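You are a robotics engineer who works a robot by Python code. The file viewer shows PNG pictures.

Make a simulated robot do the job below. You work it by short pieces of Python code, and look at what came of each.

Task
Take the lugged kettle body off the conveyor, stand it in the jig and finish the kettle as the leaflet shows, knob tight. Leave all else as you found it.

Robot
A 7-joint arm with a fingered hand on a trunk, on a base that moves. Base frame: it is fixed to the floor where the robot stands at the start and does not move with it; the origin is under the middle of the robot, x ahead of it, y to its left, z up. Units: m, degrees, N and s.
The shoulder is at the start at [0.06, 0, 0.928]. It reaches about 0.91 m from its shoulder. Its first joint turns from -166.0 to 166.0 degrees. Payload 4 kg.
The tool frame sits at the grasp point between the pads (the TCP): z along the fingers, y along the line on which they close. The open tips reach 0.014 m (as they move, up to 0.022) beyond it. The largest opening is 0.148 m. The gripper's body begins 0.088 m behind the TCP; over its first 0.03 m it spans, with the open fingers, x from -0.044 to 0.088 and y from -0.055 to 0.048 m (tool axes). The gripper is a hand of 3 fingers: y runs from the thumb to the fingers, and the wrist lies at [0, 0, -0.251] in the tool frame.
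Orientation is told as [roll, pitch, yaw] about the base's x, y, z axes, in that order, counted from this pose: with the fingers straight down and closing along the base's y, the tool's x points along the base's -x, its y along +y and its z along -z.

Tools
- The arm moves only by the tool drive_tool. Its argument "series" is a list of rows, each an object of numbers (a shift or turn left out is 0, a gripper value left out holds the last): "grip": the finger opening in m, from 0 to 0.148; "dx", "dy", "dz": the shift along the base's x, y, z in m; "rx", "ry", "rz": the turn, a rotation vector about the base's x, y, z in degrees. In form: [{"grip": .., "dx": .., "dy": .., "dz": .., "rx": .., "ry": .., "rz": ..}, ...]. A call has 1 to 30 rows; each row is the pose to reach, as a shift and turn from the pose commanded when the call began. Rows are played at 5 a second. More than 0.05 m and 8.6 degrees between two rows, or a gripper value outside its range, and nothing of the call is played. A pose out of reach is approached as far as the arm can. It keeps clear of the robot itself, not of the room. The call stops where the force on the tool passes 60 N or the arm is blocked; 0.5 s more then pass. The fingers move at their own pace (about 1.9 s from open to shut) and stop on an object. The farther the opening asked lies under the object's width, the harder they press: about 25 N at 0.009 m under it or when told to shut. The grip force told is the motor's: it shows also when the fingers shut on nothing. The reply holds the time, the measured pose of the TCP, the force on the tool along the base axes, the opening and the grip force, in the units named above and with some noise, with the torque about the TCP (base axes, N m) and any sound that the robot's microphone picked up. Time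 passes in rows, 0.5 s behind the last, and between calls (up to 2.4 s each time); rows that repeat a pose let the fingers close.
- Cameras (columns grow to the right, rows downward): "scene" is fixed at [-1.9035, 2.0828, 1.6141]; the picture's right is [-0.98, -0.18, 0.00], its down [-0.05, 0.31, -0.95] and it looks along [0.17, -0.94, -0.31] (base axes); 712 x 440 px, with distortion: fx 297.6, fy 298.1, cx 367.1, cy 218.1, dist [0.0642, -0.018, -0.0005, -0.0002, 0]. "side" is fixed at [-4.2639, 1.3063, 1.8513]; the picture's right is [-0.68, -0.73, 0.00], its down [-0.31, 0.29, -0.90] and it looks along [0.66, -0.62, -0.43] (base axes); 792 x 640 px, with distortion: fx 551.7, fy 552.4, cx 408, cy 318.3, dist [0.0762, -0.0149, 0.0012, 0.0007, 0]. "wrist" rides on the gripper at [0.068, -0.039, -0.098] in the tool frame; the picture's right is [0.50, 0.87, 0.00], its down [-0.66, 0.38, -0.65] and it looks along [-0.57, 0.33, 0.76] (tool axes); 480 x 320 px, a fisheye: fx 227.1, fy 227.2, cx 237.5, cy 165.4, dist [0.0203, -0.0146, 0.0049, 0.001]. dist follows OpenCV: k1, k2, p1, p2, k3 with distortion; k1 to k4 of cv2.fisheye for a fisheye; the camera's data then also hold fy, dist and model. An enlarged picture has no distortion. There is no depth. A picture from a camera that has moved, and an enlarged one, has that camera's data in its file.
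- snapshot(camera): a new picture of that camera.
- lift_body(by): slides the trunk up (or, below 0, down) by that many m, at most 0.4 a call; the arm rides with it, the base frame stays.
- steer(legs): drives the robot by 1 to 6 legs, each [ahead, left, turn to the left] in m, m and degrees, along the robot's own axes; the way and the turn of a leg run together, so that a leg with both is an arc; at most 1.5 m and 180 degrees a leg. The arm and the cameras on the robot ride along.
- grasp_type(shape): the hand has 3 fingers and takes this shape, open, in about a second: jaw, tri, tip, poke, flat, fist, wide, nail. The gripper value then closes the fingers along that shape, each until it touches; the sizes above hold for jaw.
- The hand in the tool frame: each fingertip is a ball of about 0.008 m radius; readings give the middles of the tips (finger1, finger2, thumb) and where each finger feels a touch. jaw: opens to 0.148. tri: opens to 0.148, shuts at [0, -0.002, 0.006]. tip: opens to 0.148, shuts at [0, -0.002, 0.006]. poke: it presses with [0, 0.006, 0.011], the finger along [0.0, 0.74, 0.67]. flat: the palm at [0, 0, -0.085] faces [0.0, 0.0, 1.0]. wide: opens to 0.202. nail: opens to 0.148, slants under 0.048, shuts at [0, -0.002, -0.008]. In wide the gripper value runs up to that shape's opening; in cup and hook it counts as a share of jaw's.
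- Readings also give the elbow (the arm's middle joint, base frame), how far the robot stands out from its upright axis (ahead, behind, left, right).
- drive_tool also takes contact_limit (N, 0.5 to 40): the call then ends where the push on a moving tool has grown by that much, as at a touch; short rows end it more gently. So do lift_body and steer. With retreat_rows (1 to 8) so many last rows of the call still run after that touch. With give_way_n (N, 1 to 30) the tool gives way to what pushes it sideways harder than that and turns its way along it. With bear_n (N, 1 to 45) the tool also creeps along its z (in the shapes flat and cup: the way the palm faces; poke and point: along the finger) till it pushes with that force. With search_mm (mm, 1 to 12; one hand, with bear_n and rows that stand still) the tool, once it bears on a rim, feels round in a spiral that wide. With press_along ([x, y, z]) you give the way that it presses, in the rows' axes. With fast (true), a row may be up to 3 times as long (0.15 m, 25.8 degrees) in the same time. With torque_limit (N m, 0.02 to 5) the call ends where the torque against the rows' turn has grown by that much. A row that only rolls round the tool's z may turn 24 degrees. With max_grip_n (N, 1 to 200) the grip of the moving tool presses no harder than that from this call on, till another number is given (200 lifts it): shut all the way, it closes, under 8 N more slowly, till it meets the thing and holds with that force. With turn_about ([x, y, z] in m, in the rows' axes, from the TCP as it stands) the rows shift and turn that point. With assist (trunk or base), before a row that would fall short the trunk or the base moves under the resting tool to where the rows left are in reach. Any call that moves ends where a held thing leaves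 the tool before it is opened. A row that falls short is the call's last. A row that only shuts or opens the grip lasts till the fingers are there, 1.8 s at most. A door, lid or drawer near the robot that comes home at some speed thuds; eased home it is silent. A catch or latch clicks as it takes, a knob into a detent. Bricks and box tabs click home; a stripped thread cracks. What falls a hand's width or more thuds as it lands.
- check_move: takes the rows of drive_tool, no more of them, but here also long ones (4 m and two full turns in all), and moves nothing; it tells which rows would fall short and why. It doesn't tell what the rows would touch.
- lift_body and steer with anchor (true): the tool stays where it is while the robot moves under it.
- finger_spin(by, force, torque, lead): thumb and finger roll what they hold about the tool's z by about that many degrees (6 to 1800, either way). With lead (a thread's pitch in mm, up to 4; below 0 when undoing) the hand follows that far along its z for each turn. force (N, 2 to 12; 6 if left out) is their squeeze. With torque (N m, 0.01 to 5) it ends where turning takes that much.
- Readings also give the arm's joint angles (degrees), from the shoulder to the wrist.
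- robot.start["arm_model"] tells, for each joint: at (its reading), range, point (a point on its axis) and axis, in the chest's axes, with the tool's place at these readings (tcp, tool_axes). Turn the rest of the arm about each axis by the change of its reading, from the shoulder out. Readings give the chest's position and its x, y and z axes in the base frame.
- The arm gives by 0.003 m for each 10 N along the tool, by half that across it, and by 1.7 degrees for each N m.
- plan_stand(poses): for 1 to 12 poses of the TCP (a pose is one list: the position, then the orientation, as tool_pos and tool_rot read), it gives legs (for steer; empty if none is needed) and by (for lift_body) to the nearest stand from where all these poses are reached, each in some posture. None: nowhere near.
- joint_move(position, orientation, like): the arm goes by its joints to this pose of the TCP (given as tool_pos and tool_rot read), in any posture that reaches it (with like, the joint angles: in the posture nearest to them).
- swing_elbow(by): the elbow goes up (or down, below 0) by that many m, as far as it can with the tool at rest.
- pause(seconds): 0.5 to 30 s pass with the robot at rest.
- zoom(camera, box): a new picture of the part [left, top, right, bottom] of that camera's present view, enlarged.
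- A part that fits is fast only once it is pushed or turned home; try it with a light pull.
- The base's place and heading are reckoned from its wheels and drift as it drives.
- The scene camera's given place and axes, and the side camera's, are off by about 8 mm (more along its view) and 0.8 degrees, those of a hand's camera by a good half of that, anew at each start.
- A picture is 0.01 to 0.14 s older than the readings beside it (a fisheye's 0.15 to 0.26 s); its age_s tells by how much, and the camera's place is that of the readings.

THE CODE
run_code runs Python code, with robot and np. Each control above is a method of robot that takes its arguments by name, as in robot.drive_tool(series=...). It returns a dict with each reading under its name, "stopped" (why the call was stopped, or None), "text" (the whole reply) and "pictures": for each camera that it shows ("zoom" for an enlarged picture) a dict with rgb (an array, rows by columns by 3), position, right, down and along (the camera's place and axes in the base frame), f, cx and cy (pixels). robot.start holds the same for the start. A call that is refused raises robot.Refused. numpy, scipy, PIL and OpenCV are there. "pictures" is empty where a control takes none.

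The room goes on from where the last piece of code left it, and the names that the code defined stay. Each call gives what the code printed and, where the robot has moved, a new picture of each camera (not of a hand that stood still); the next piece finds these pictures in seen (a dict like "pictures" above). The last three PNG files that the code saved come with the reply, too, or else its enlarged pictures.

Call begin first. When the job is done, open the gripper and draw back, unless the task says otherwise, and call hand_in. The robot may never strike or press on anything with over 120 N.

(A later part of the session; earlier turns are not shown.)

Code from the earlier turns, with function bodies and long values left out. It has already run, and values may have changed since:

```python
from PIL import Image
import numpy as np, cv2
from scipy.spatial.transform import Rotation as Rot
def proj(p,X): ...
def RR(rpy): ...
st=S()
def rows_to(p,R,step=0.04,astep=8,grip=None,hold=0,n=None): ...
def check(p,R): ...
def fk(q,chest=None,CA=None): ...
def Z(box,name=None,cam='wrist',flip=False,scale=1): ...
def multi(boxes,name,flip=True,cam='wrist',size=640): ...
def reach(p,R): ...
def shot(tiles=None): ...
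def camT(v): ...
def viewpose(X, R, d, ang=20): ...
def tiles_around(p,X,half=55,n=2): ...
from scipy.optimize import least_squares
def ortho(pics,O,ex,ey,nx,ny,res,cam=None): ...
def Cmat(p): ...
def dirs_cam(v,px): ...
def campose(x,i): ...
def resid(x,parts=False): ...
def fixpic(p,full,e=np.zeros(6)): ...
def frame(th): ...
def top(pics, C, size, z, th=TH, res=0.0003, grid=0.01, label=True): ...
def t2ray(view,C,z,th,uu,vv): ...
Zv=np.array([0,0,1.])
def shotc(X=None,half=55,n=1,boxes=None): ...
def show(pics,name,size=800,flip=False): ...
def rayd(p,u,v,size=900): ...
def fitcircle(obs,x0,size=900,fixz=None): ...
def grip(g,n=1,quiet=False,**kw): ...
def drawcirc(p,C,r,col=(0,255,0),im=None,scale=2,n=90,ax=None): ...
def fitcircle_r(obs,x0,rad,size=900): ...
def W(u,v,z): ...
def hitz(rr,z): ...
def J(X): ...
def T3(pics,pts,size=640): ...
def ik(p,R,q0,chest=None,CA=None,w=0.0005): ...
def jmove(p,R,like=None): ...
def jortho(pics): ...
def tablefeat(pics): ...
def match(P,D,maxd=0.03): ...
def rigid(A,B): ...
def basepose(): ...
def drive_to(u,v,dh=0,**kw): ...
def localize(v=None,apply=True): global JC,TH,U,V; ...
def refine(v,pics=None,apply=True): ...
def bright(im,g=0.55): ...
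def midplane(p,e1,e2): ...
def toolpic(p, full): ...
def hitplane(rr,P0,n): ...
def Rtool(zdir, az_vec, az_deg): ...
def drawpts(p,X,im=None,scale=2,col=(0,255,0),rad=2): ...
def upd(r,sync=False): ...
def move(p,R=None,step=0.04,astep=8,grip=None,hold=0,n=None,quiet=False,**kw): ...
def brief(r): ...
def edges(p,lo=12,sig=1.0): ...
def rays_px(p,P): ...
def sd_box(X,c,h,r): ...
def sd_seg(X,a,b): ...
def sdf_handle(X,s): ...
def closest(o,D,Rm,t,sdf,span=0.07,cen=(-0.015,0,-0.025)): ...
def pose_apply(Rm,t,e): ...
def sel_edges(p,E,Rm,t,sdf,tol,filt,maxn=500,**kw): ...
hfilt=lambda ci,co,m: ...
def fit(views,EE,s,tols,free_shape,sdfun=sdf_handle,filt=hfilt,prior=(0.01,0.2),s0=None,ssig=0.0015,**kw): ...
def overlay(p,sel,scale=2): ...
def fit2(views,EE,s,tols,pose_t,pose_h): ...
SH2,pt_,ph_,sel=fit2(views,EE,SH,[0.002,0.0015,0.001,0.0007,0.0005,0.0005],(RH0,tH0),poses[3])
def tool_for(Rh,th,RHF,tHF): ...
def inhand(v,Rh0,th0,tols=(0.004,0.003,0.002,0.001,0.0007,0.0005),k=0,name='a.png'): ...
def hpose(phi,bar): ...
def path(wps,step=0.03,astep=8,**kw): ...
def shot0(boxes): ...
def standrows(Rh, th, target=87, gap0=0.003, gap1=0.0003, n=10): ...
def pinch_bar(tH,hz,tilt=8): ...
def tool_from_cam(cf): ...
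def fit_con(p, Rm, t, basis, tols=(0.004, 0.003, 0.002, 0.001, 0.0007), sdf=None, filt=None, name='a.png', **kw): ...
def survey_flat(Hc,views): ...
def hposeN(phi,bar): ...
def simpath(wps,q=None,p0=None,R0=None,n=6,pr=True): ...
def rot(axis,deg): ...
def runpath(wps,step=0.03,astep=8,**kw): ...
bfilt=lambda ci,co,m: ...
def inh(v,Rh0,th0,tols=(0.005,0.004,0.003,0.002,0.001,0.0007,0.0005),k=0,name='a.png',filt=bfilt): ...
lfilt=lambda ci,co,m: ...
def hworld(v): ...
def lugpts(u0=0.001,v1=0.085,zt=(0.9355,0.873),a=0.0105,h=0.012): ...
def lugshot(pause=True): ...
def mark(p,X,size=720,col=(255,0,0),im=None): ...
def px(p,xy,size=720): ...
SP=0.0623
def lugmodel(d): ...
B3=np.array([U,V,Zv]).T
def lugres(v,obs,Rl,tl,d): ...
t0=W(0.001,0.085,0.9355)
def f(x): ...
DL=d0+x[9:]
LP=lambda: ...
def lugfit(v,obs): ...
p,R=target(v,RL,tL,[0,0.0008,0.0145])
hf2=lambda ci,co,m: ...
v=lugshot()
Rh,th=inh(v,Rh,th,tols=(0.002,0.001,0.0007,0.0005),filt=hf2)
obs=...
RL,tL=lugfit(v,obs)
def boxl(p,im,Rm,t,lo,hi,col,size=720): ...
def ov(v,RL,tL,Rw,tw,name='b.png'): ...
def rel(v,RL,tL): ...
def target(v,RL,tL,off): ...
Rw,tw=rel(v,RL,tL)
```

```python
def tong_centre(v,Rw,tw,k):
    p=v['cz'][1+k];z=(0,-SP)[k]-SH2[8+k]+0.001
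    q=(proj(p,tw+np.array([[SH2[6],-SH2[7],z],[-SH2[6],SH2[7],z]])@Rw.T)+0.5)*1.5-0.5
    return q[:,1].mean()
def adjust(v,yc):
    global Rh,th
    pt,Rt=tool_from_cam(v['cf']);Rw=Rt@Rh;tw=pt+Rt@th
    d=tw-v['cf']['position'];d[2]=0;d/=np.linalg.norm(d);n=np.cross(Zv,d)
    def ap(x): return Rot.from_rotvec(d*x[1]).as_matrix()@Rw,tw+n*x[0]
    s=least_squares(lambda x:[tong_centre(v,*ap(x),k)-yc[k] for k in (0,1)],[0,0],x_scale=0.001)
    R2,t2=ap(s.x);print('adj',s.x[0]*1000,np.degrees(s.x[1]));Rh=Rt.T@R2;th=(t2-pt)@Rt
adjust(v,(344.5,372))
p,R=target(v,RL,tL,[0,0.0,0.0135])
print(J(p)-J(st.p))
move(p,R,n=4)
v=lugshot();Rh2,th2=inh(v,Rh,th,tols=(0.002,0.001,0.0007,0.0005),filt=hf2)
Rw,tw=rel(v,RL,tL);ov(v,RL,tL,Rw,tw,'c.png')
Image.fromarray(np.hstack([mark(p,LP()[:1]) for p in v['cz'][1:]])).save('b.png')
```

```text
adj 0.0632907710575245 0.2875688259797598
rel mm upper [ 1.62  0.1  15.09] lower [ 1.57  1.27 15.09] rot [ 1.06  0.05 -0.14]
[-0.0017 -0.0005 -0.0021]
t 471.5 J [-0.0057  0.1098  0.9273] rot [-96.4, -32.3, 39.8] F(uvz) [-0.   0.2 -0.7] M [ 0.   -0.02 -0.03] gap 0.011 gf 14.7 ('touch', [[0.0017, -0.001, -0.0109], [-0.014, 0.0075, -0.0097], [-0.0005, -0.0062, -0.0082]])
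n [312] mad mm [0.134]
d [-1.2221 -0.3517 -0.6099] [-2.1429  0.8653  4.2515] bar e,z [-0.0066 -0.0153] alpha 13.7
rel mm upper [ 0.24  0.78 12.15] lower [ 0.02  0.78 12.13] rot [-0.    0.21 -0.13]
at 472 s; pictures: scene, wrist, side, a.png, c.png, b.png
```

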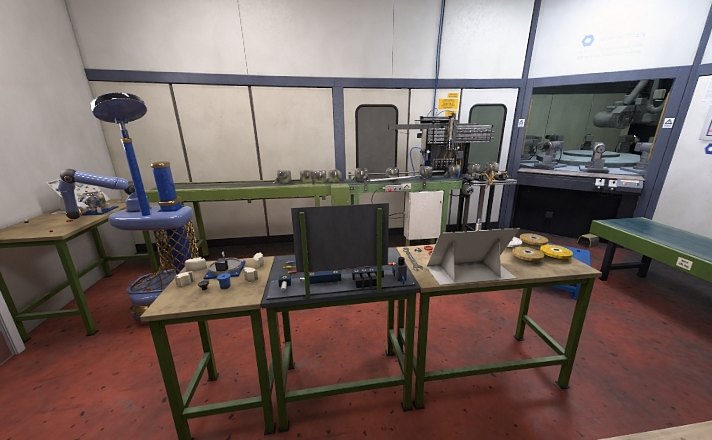

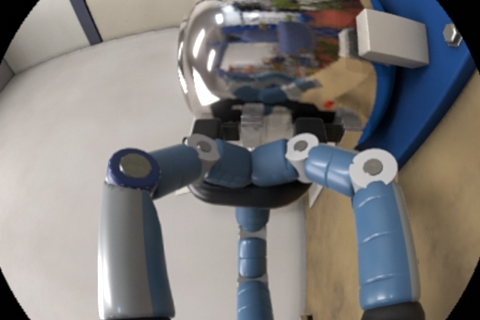

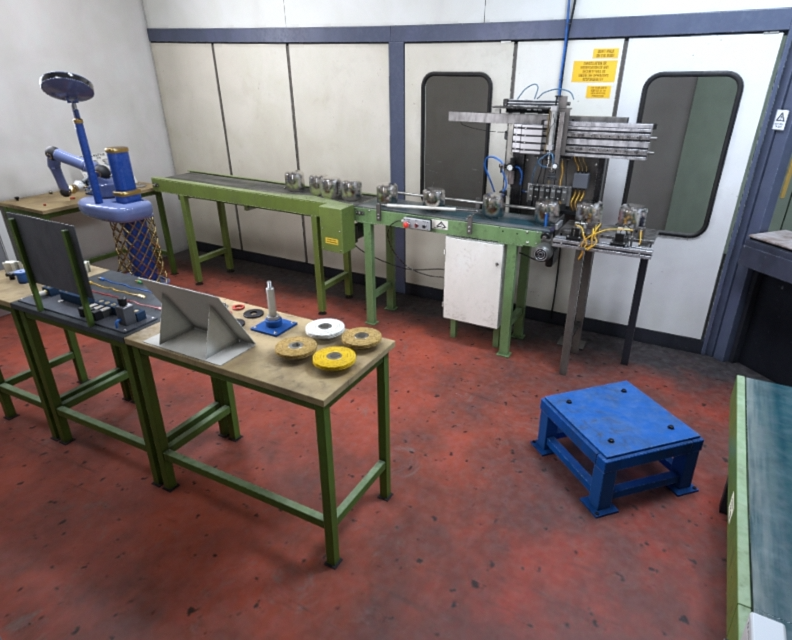

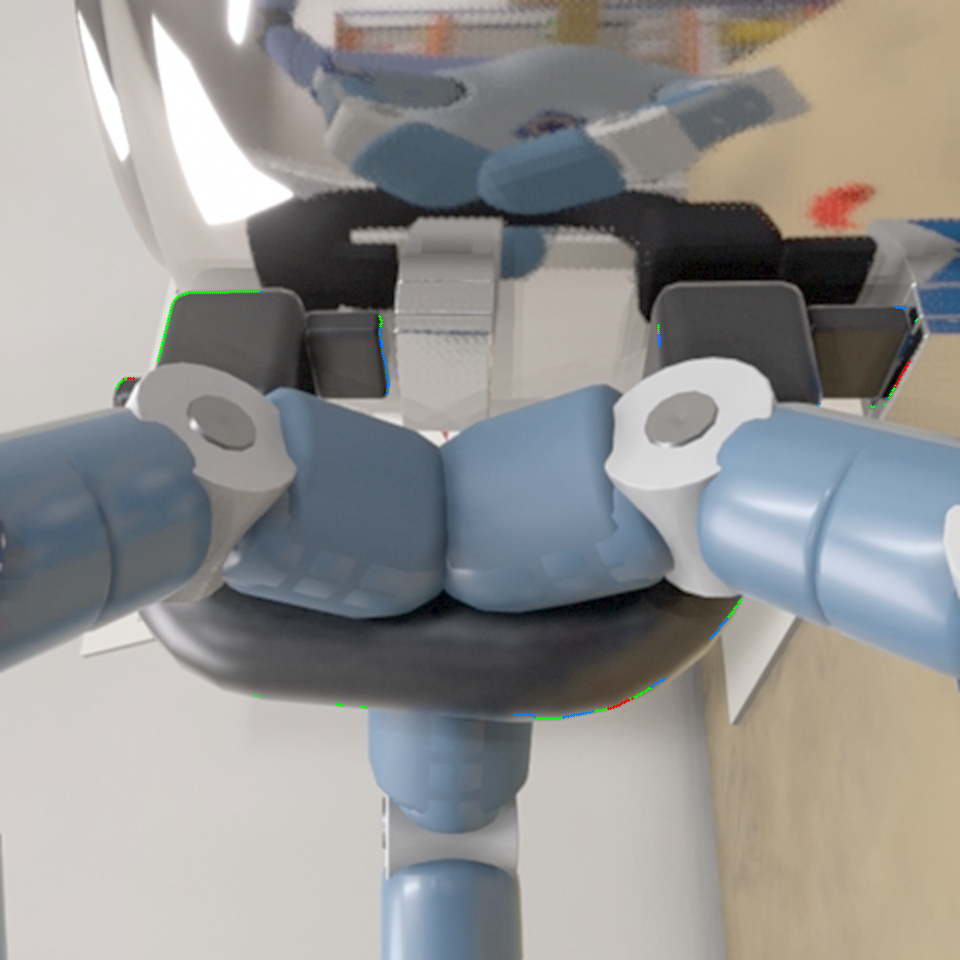

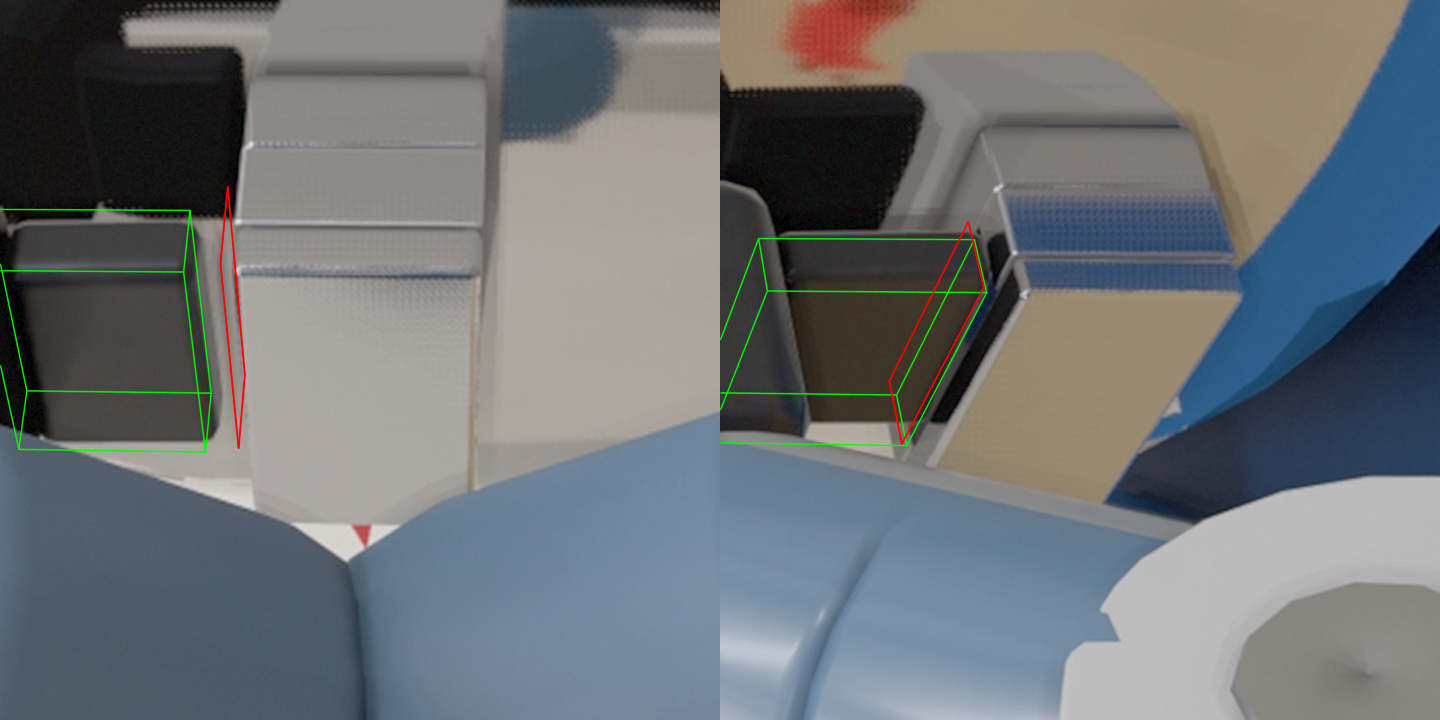

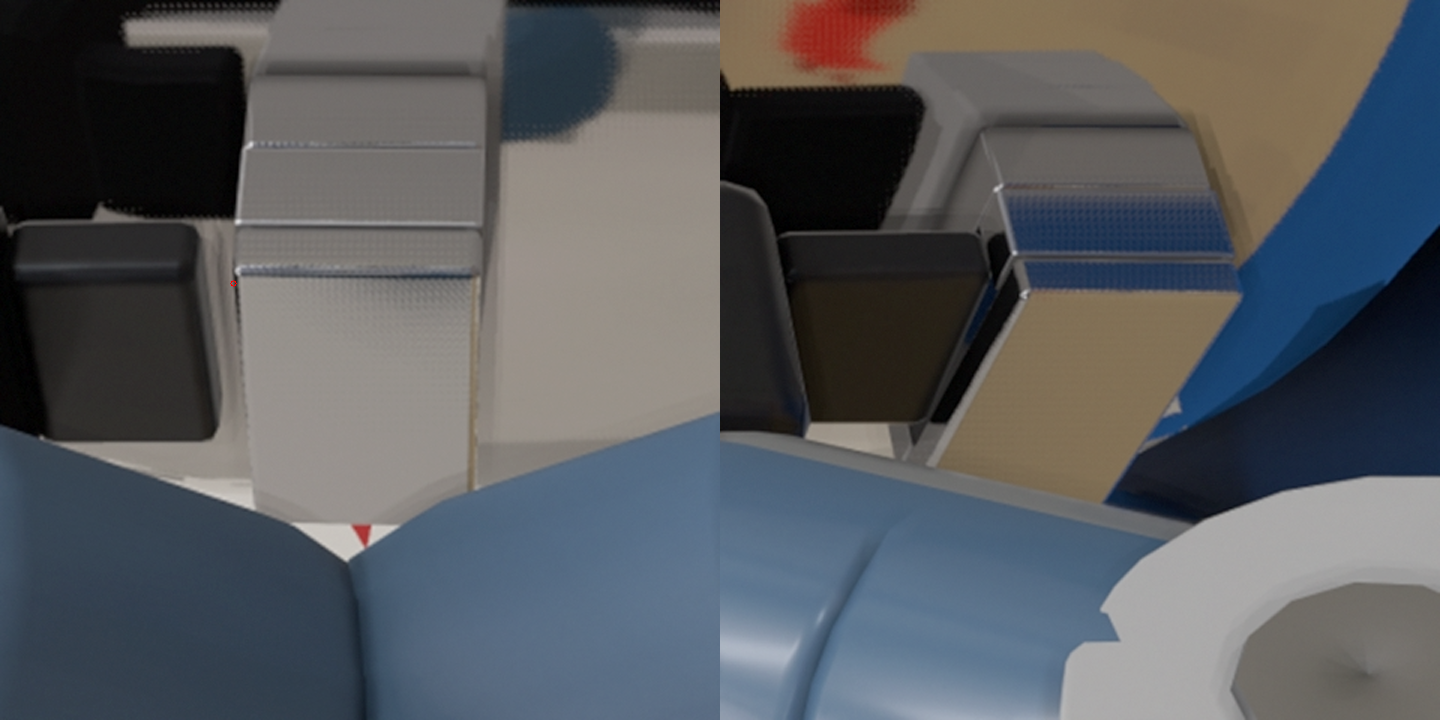

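```python
obs={'Unt':(238,275),'Unb':(480,277),'Uft':(254,523),'Uno':(237,224),'Uni':(248,146),'Unob':(483,224),'Unib':(482,146),'Lnt':(306,292),'Lnb':(521,292),'Lno':(292,257),'Lni':(277,189),'Lnob':(513,256),'Lnib':(491,186)}
RL,tL=lugfit(v,obs)
adjust(v,(331.5,327))
Rw,tw=rel(v,RL,tL);hz_=(tw-tL)[2]
p,R=target(v,RL,tL,[0,0.0,hz_])
print(J(p)-J(st.p))
move(p,R,n=2)
r=move(st.p-0.002*Zv,st.R,n=3,contact_limit=1.5)
v=lugshot();Rw,tw=rel(v,RL,tL);brief(st.last)
Image.fromarray(np.hstack([mark(p,LP()[:1]) for p in v['cz'][1:]])).save('b.png')
```

```text
slot [-0.0007  0.0804  0.9355] rot [-0.64 -0.4  -0.76] res 1.5
adj 0.1872973328188406 -0.8537129475114895
rel mm upper [ 0.24  0.92 13.13] lower [-1.1  0.8 13.1] rot [-0.11  1.24  0.49]
rel mm upper [ 0.24  0.92 13.13] lower [-1.1  0.8 13.1] rot [-0.11  1.24  0.49]
[ 0.0005 -0.0008 -0.0001]
t 472.7 J [-0.0056  0.1064  0.9273] rot [-96.7, -34.0, 39.3] F(uvz) [-0.3  0.2  0.1] M [ 0.   -0.02  0.03] gap 0.0109 gf 15.1 ('touch', [[0.0024, -0.0008, -0.0098], [-0.0131, 0.0064, -0.0103], [-0.0013, -0.0063, -0.0087]])
t 473.8 J [-0.0046  0.107   0.9251] rot [-96.7, -34.0, 39.3] F(uvz) [ 0.6  0.4 -0.6] M [0.01 0.02 0.  ] gap 0.0112 gf 15.2 ('touch', [[0.002, -0.0005, -0.0101], [-0.0138, 0.0062, -0.01], [-0.0004, -0.0064, -0.0094]])
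rel mm upper [-1.14  0.52 11.44] lower [-0.81  0.83 11.4 ] rot [ 0.28 -0.29 -0.12]
t 474.3 J [-0.0047  0.1069  0.9251] rot [-96.7, -34.0, 39.3] F(uvz) [-0.2 -0.  -0.4] M [ 0.    0.03 -0.02] gap 0.0112 gf 15.3 ('touch', [[0.0015, -0.0007, -0.0095], [-0.0139, 0.0056, -0.01], [-0.0011, -0.0062, -0.0094]])
at 474 s; pictures: scene, wrist, side, b.png
```

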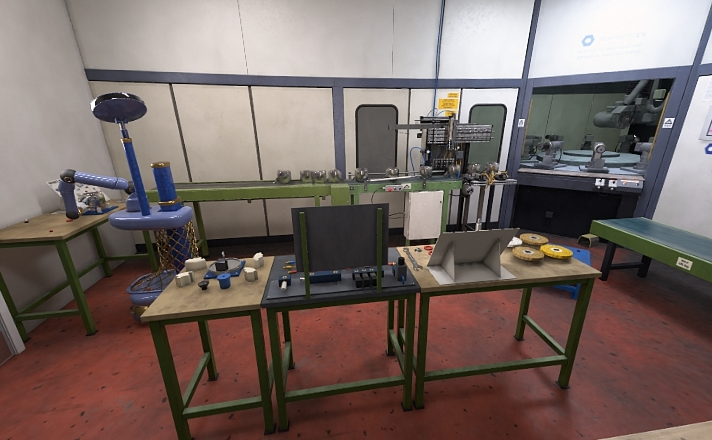

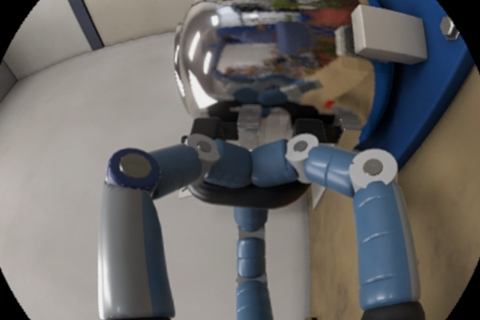

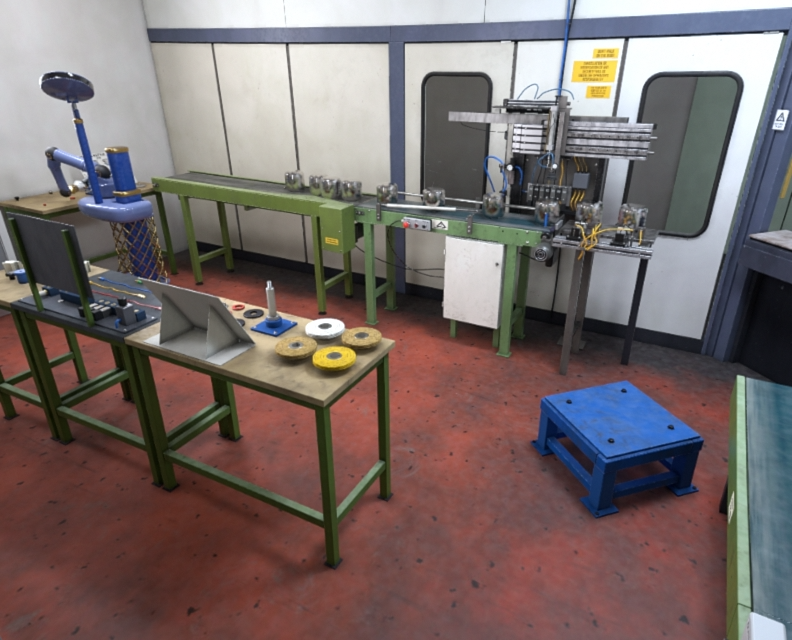

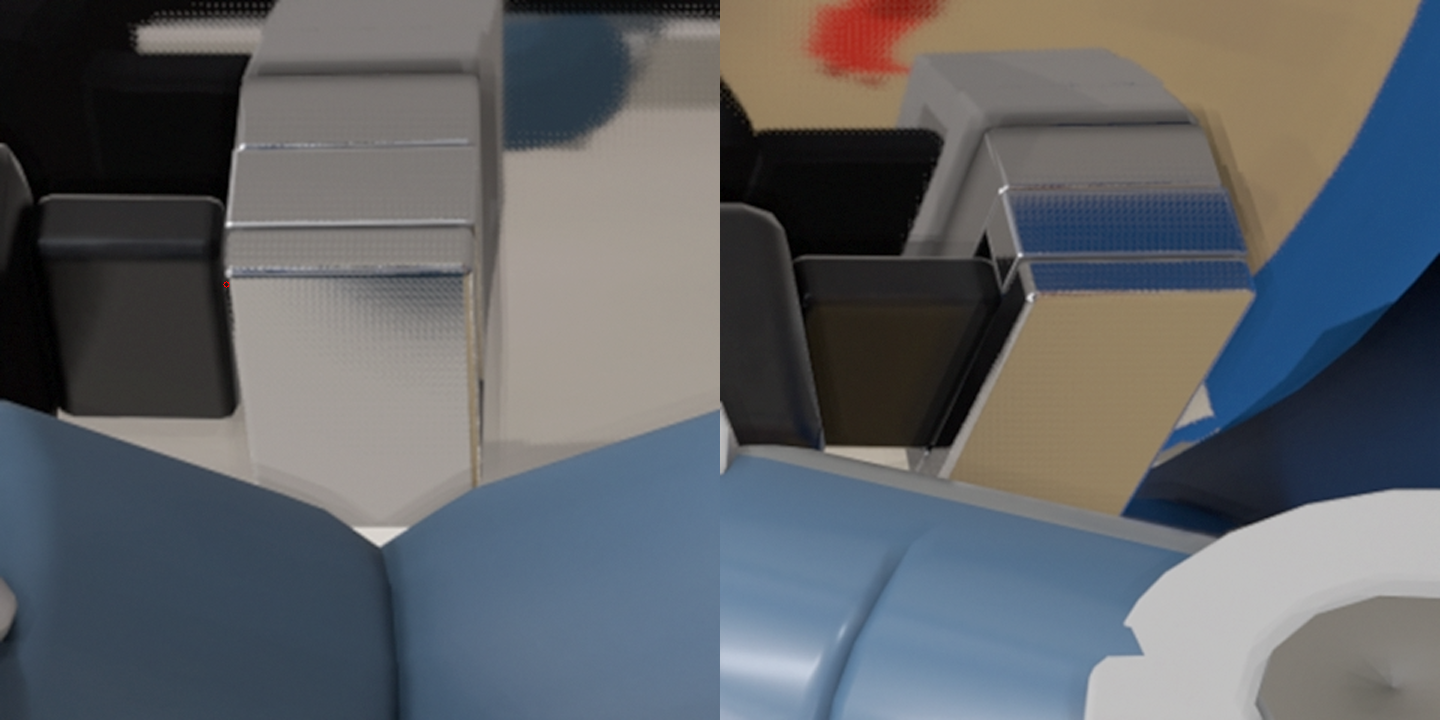

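```python
obs={'Unt':(229,273),'Unb':(473,273),'Uno':(228,226),'Uni':(239,148),'Unob':(476,223),'Unib':(474,142),'Lnt':(312,295),'Lnb':(534,291),'Lno':(299,258),'Lni':(282,190),'Lnob':(527,256),'Lnib':(505,185)}
RL,tL=lugfit(v,obs)
adjust(v,(306.5,351))
Rw,tw=rel(v,RL,tL);ov(v,RL,tL,Rw,tw,'b.png')
c=proj(v['cf'],tL-SP*Zv)[0]
q=Z([c[0]-15,c[1]-15,c[0]+15,c[1]+15]);Image.fromarray(bright(q['rgb'],0.5)).resize((960,960),Image.LANCZOS).save('a.png')
a=Z([80,198,96,214],'c.png','scene')
```

```text
slot [-0.0018  0.0812  0.9353] rot [-0.16 -0.15 -1.29] res 1.24
adj -0.626065269254369 1.1251305531511095
rel mm upper [-0.52 -0.67 11.6 ] lower [ 0.87  0.06 11.57] rot [ 0.67 -1.27  0.4 ]
at 474 s; pictures: b.png, a.png, c.png
```

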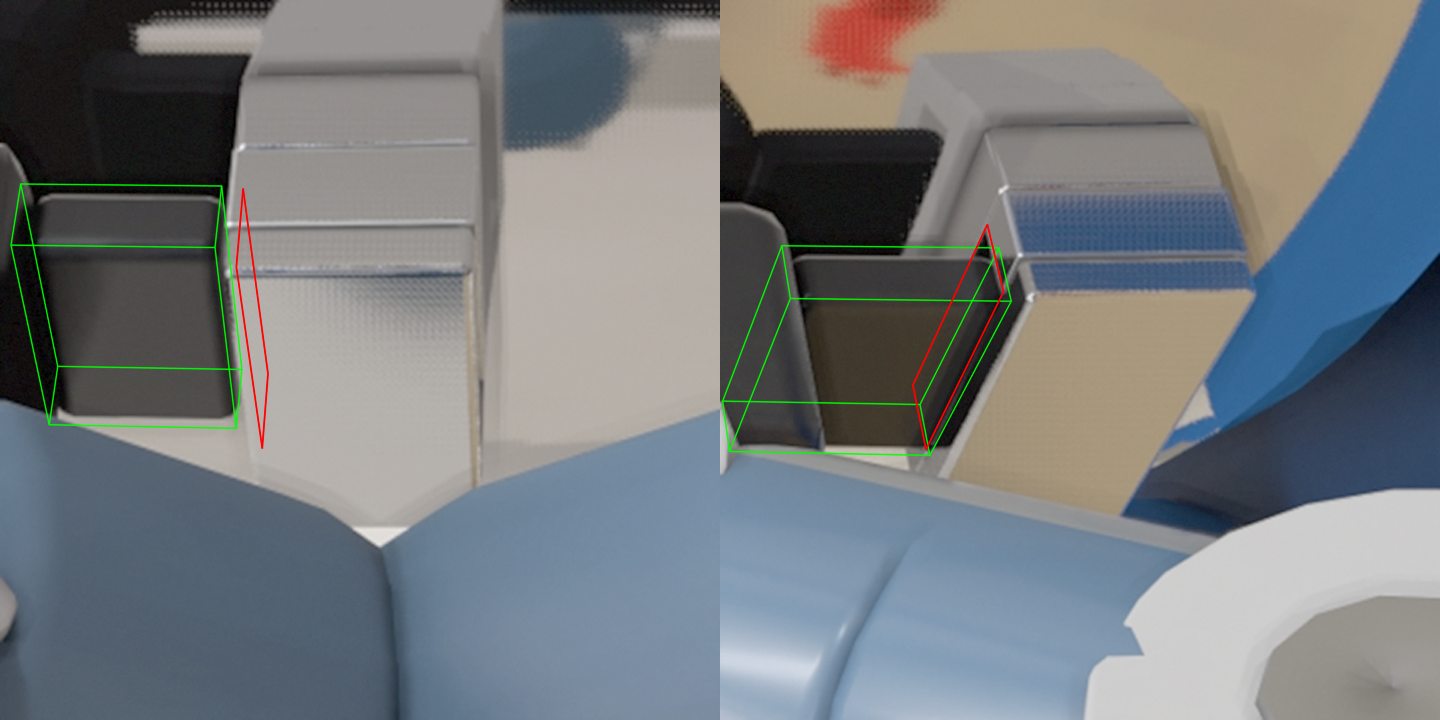

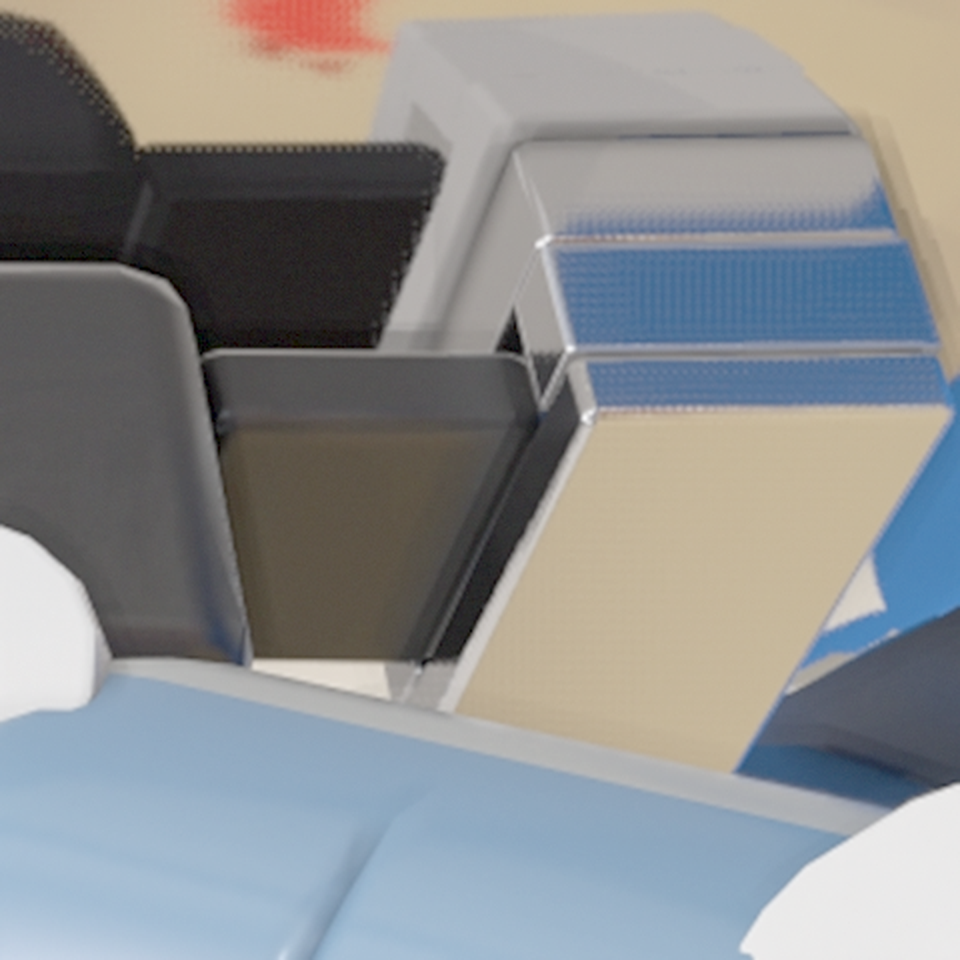

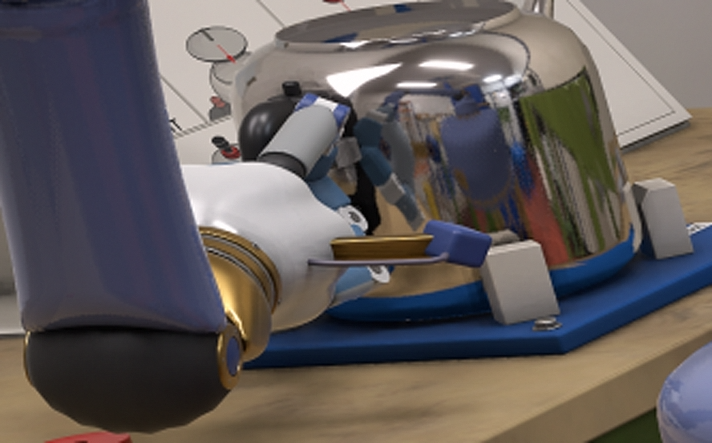

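```python
p,R=target(v,RL,tL,[0,0.0,(tw-tL)[2]])
rv=Rot.from_matrix(R@st.R.T).as_rotvec();k=0.7
move(st.p+k*(p-st.p),Rot.from_rotvec(k*rv).as_matrix()@st.R,n=2)
r=move(st.p-0.003*Zv,st.R,n=4,contact_limit=1.5)
v=lugshot();Rw,tw=rel(v,RL,tL);brief(st.last)
Image.fromarray(np.hstack([mark(p,LP()[:1]) for p in v['cz'][1:]])).save('b.png')
```

```text
rel mm upper [-0.52 -0.67 11.6 ] lower [ 0.87  0.06 11.57] rot [ 0.67 -1.27  0.4 ]
t 475.1 J [-0.0044  0.1072  0.9246] rot [-97.2, -32.6, 39.7] F(uvz) [-0.5 -0.2 -0.1] M [ 0.03 -0.02 -0.02] gap 0.0112 gf 14.8 ('touch', [[0.0023, -0.0017, -0.0106], [-0.0136, 0.006, -0.0095], [-0.0019, -0.006, -0.0094]])
t 476.2 J [-0.0046  0.108   0.9244] rot [-97.2, -32.6, 39.7] F(uvz) [ 0.2  0.8 -0.2] M [ 0.01 -0.03  0.03] gap 0.0112 gf 14.7 ('touch', [[0.0025, -0.0006, -0.0096], [-0.0141, 0.0067, -0.01], [-0.0004, -0.0052, -0.0086]])
  >> ["stopped in row 3: the force on the tool changed by as much as was asked; the commanded pose now lies on the row's line, as far along as the tool got"]
rel mm upper [ 2.63 -0.61 10.71] lower [ 2.86 -0.95 10.67] rot [-0.31 -0.21  0.45]
t 476.7 J [-0.0045  0.108   0.9242] rot [-97.2, -32.6, 39.7] F(uvz) [ 0.5  0.5 -0.9] M [-0.01 -0.01  0.  ] gap 0.0112 gf 15.1 ('touch', [[0.0022, -0.0017, -0.0103], [-0.0143, 0.0072, -0.0094], [-0.0004, -0.0058, -0.0086]])
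at 477 s; pictures: scene, wrist, side, b.png
```

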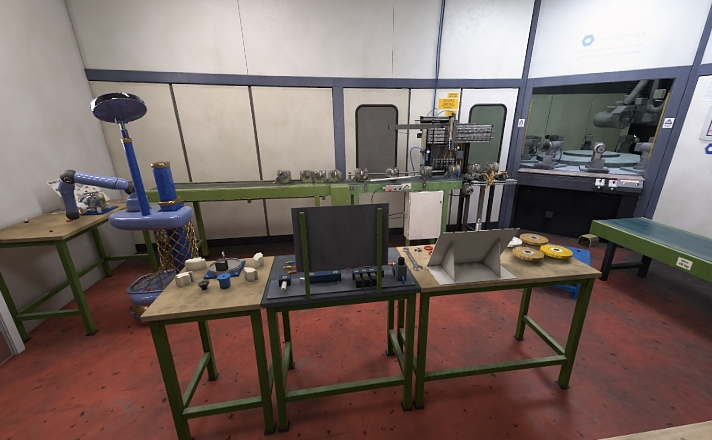

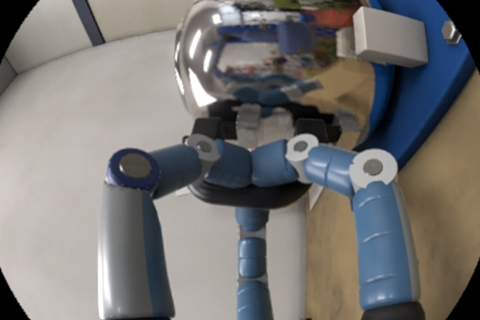

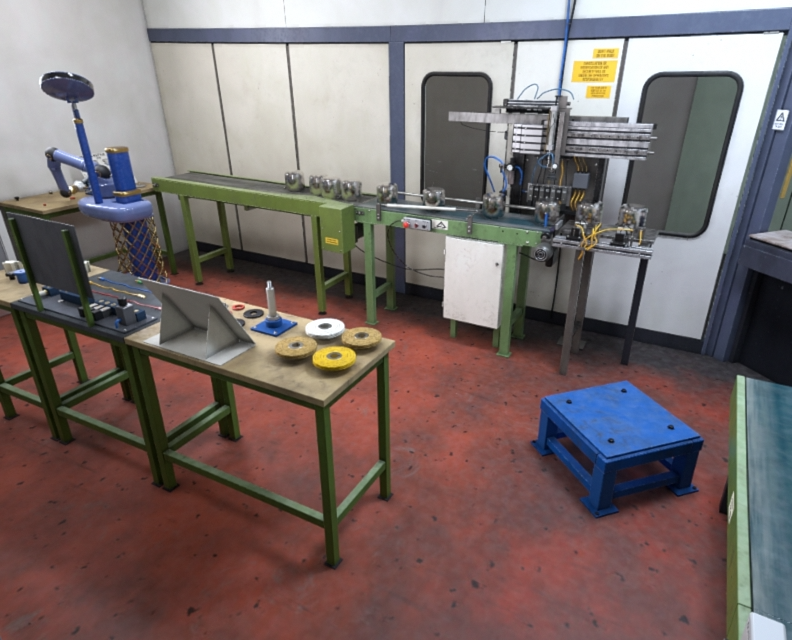

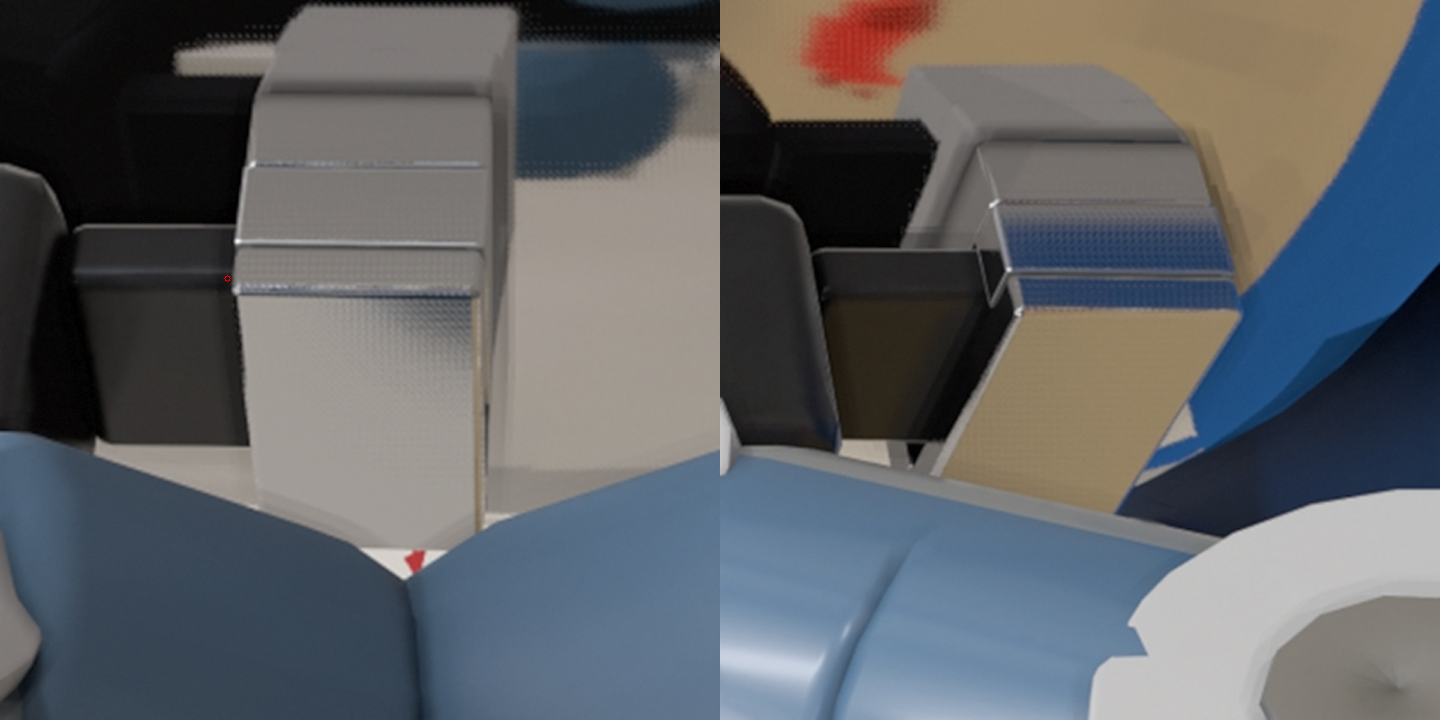

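```python
r=move(st.p-0.004*Zv,st.R,n=4,contact_limit=3)
v=lugshot();brief(st.last)
Image.fromarray(np.hstack([mark(p,LP()[:1]) for p in v['cz'][1:]])).save('a.png')
if not r['stopped']:
    r=move(st.p-0.0045*Zv,st.R,n=5,contact_limit=3)
    v=lugshot();brief(st.last)
    Image.fromarray(np.hstack([mark(p,LP()[:1]) for p in v['cz'][1:]])).save('b.png')
```

```text
t 477.8 J [-0.0059  0.1081  0.9193] rot [-97.1, -32.6, 39.7] F(uvz) [ 0.6 -0.5 -0.4] M [ 0.03 -0.05  0.  ] gap 0.0112 gf 15.3 ('touch', [[0.0016, -0.0007, -0.0095], [-0.0134, 0.007, -0.0101], [0.0005, -0.0064, -0.0091]])
t 478.3 J [-0.006   0.1082  0.9195] rot [-97.0, -32.6, 39.6] F(uvz) [-0.1 -0.1 -0.5] M [ 0.01 -0.   -0.01] gap 0.0112 gf 14.2 ('touch', [[0.0024, -0.0014, -0.0098], [-0.0135, 0.0071, -0.0104], [0.0005, -0.0061, -0.0102]])
t 479.7 J [-0.0055  0.1068  0.9159] rot [-97.1, -32.5, 39.7] F(uvz) [ 0.4 -0.8 -1.1] M [-0.02  0.01  0.01] gap 0.0112 gf 15.3 ('touch', [[0.0023, -0.0011, -0.0105], [-0.0141, 0.0071, -0.0099], [0.0, -0.0057, -0.0091]])
t 480.2 J [-0.0055  0.1069  0.916 ] rot [-97.1, -32.5, 39.7] F(uvz) [ 0.2 -0.2 -0.2] M [ 0.03 -0.02  0.01] gap 0.0112 gf 15.1 ('touch', [[0.0025, -0.0012, -0.0106], [-0.0144, 0.0064, -0.01], [0.0001, -0.0064, -0.0087]])
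at 480 s; pictures: scene, wrist, side, a.png, b.png
```

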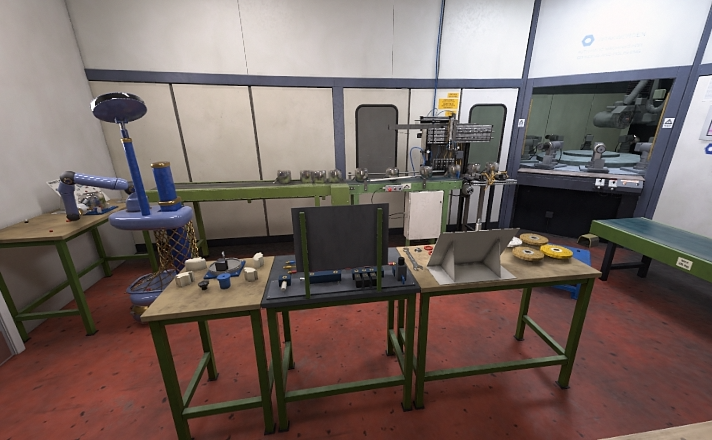

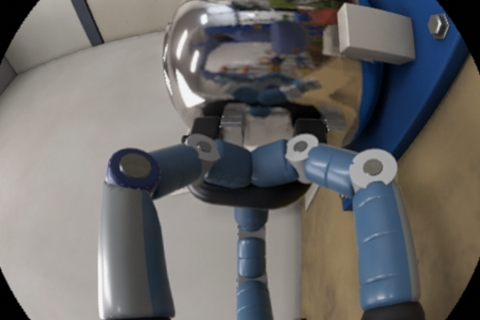

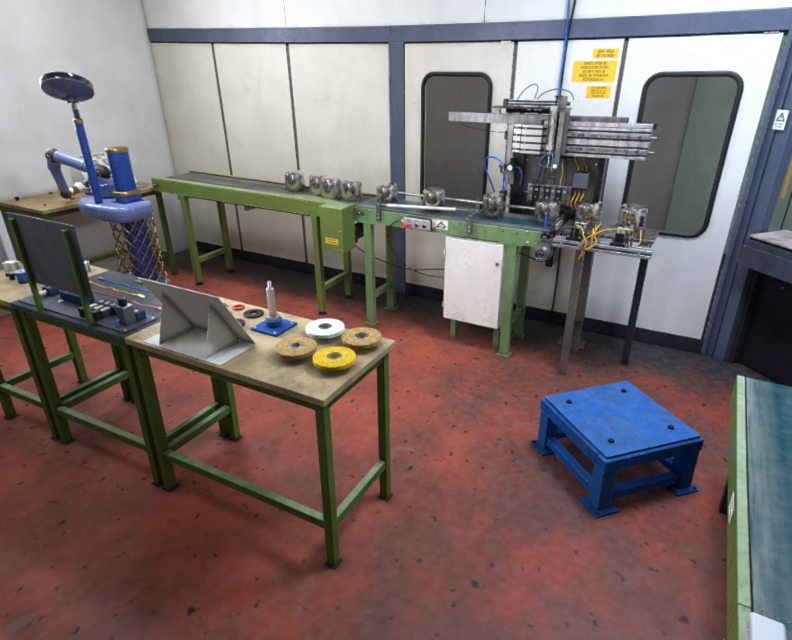

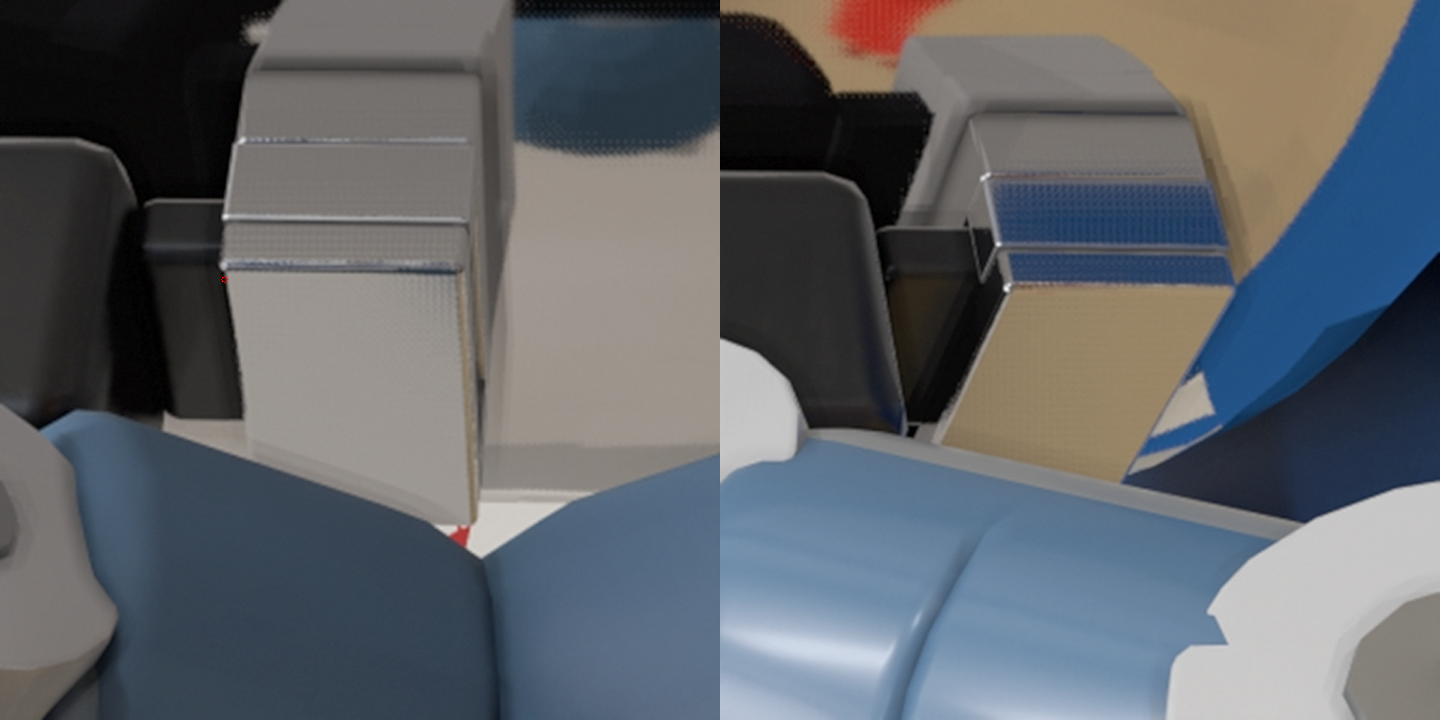

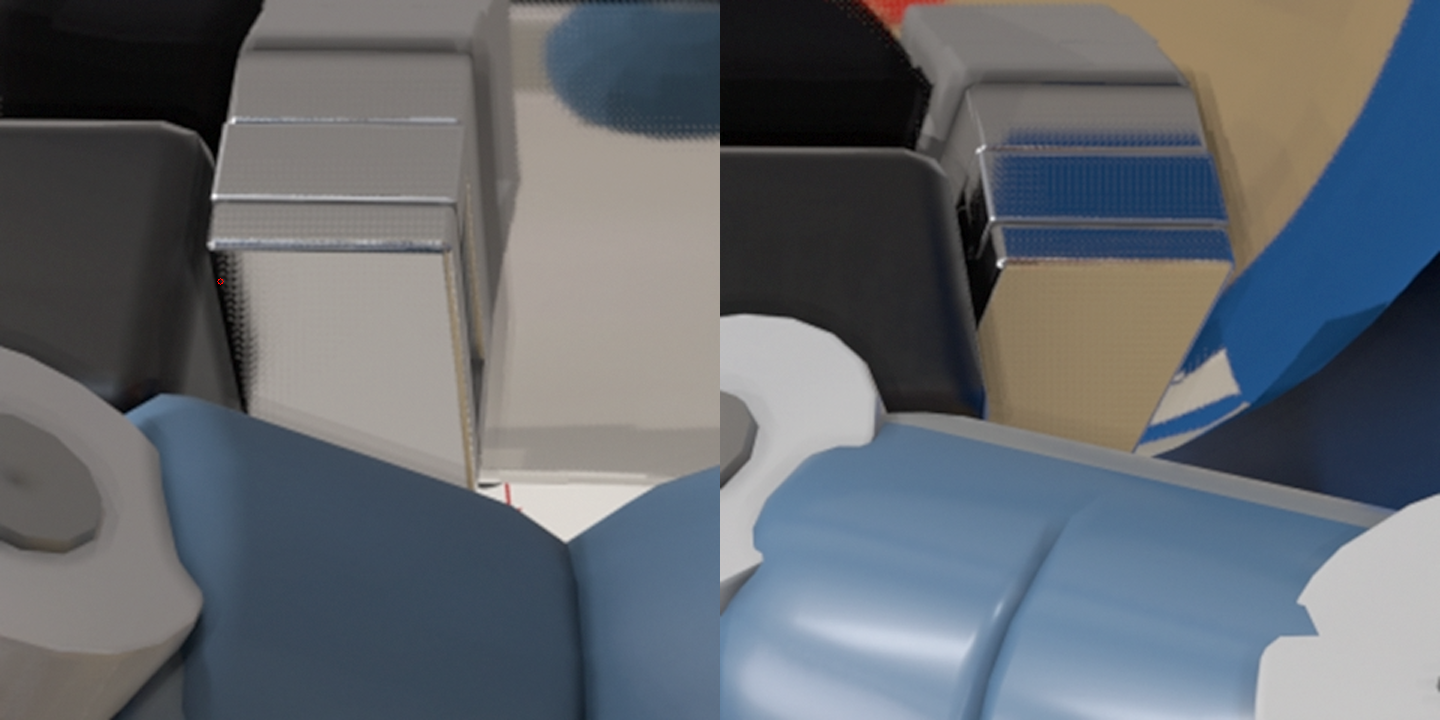

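```python
r=move(st.p-0.003*Zv,st.R,n=5,contact_limit=4);print(r['text'])
v=lugshot();brief(st.last)
Image.fromarray(np.hstack([mark(p,LP()[:1]) for p in v['cz'][1:]])).save('b.png')
```

```text
t 481.4 J [-0.0048  0.1085  0.9151] rot [-97.1, -32.5, 39.7] F(uvz) [0.6 0.9 2.9] M [ 0.01  0.04 -0.01] gap 0.0112 gf 15.4 ('touch', [[0.0014, -0.0018, -0.0095], [-0.0151, 0.0063, -0.0099], [0.0009, -0.0057, -0.0092]])
time: 481.4
tool_pos: [0.7416, 0.0785, 0.9151]
tool_rot: [-97.1, -32.5, 39.7]
force: [0.3, 1.1, 2.9]
moment: [0.0, 0.04, -0.01]
finger_gap: 0.0112
grasp_force: 15.4
shape: nail
fingertips: [[0.0058, 0.0, -0.0105], [-0.0194, 0.0089, -0.0077], [-0.0004, -0.0099, -0.0106]]
touch: [[0.0014, -0.0018, -0.0095], [-0.0151, 0.0063, -0.0099], [0.0009, -0.0057, -0.0092]]
joint angles: [-25.1, 65.3, -21.2, 108.0, -89.1, 76.8, 24.7]
elbow: [0.4676, 0.3171, 1.1856]
joints allow a turn about the tool's z of: [150.0, -190.0]
trunk travel left (down, up): [-0.51, 0.08]
robot x, y, heading: [0.1756, 0.0881, 19.0]
stands out: [0.594, 0.352, 0.356, 0.29]
chest position: [0.1716, 0.0868, 1.0752]
chest axes: [[0.9462, 0.3237, 0.0001], [-0.3237, 0.9462, -0.0002], [-0.0001, 0.0002, 1.0]]
t 481.9 J [-0.0048  0.1085  0.915 ] rot [-97.1, -32.5, 39.7] F(uvz) [0.2 0.7 3.7] M [0.04 0.02 0.01] gap 0.0112 gf 15.5 ('touch', [[0.0021, -0.0021, -0.0099], [-0.0153, 0.0061, -0.0101], [-0.0001, -0.0059, -0.0088]])
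at 482 s; pictures: scene, wrist, side, b.png
```

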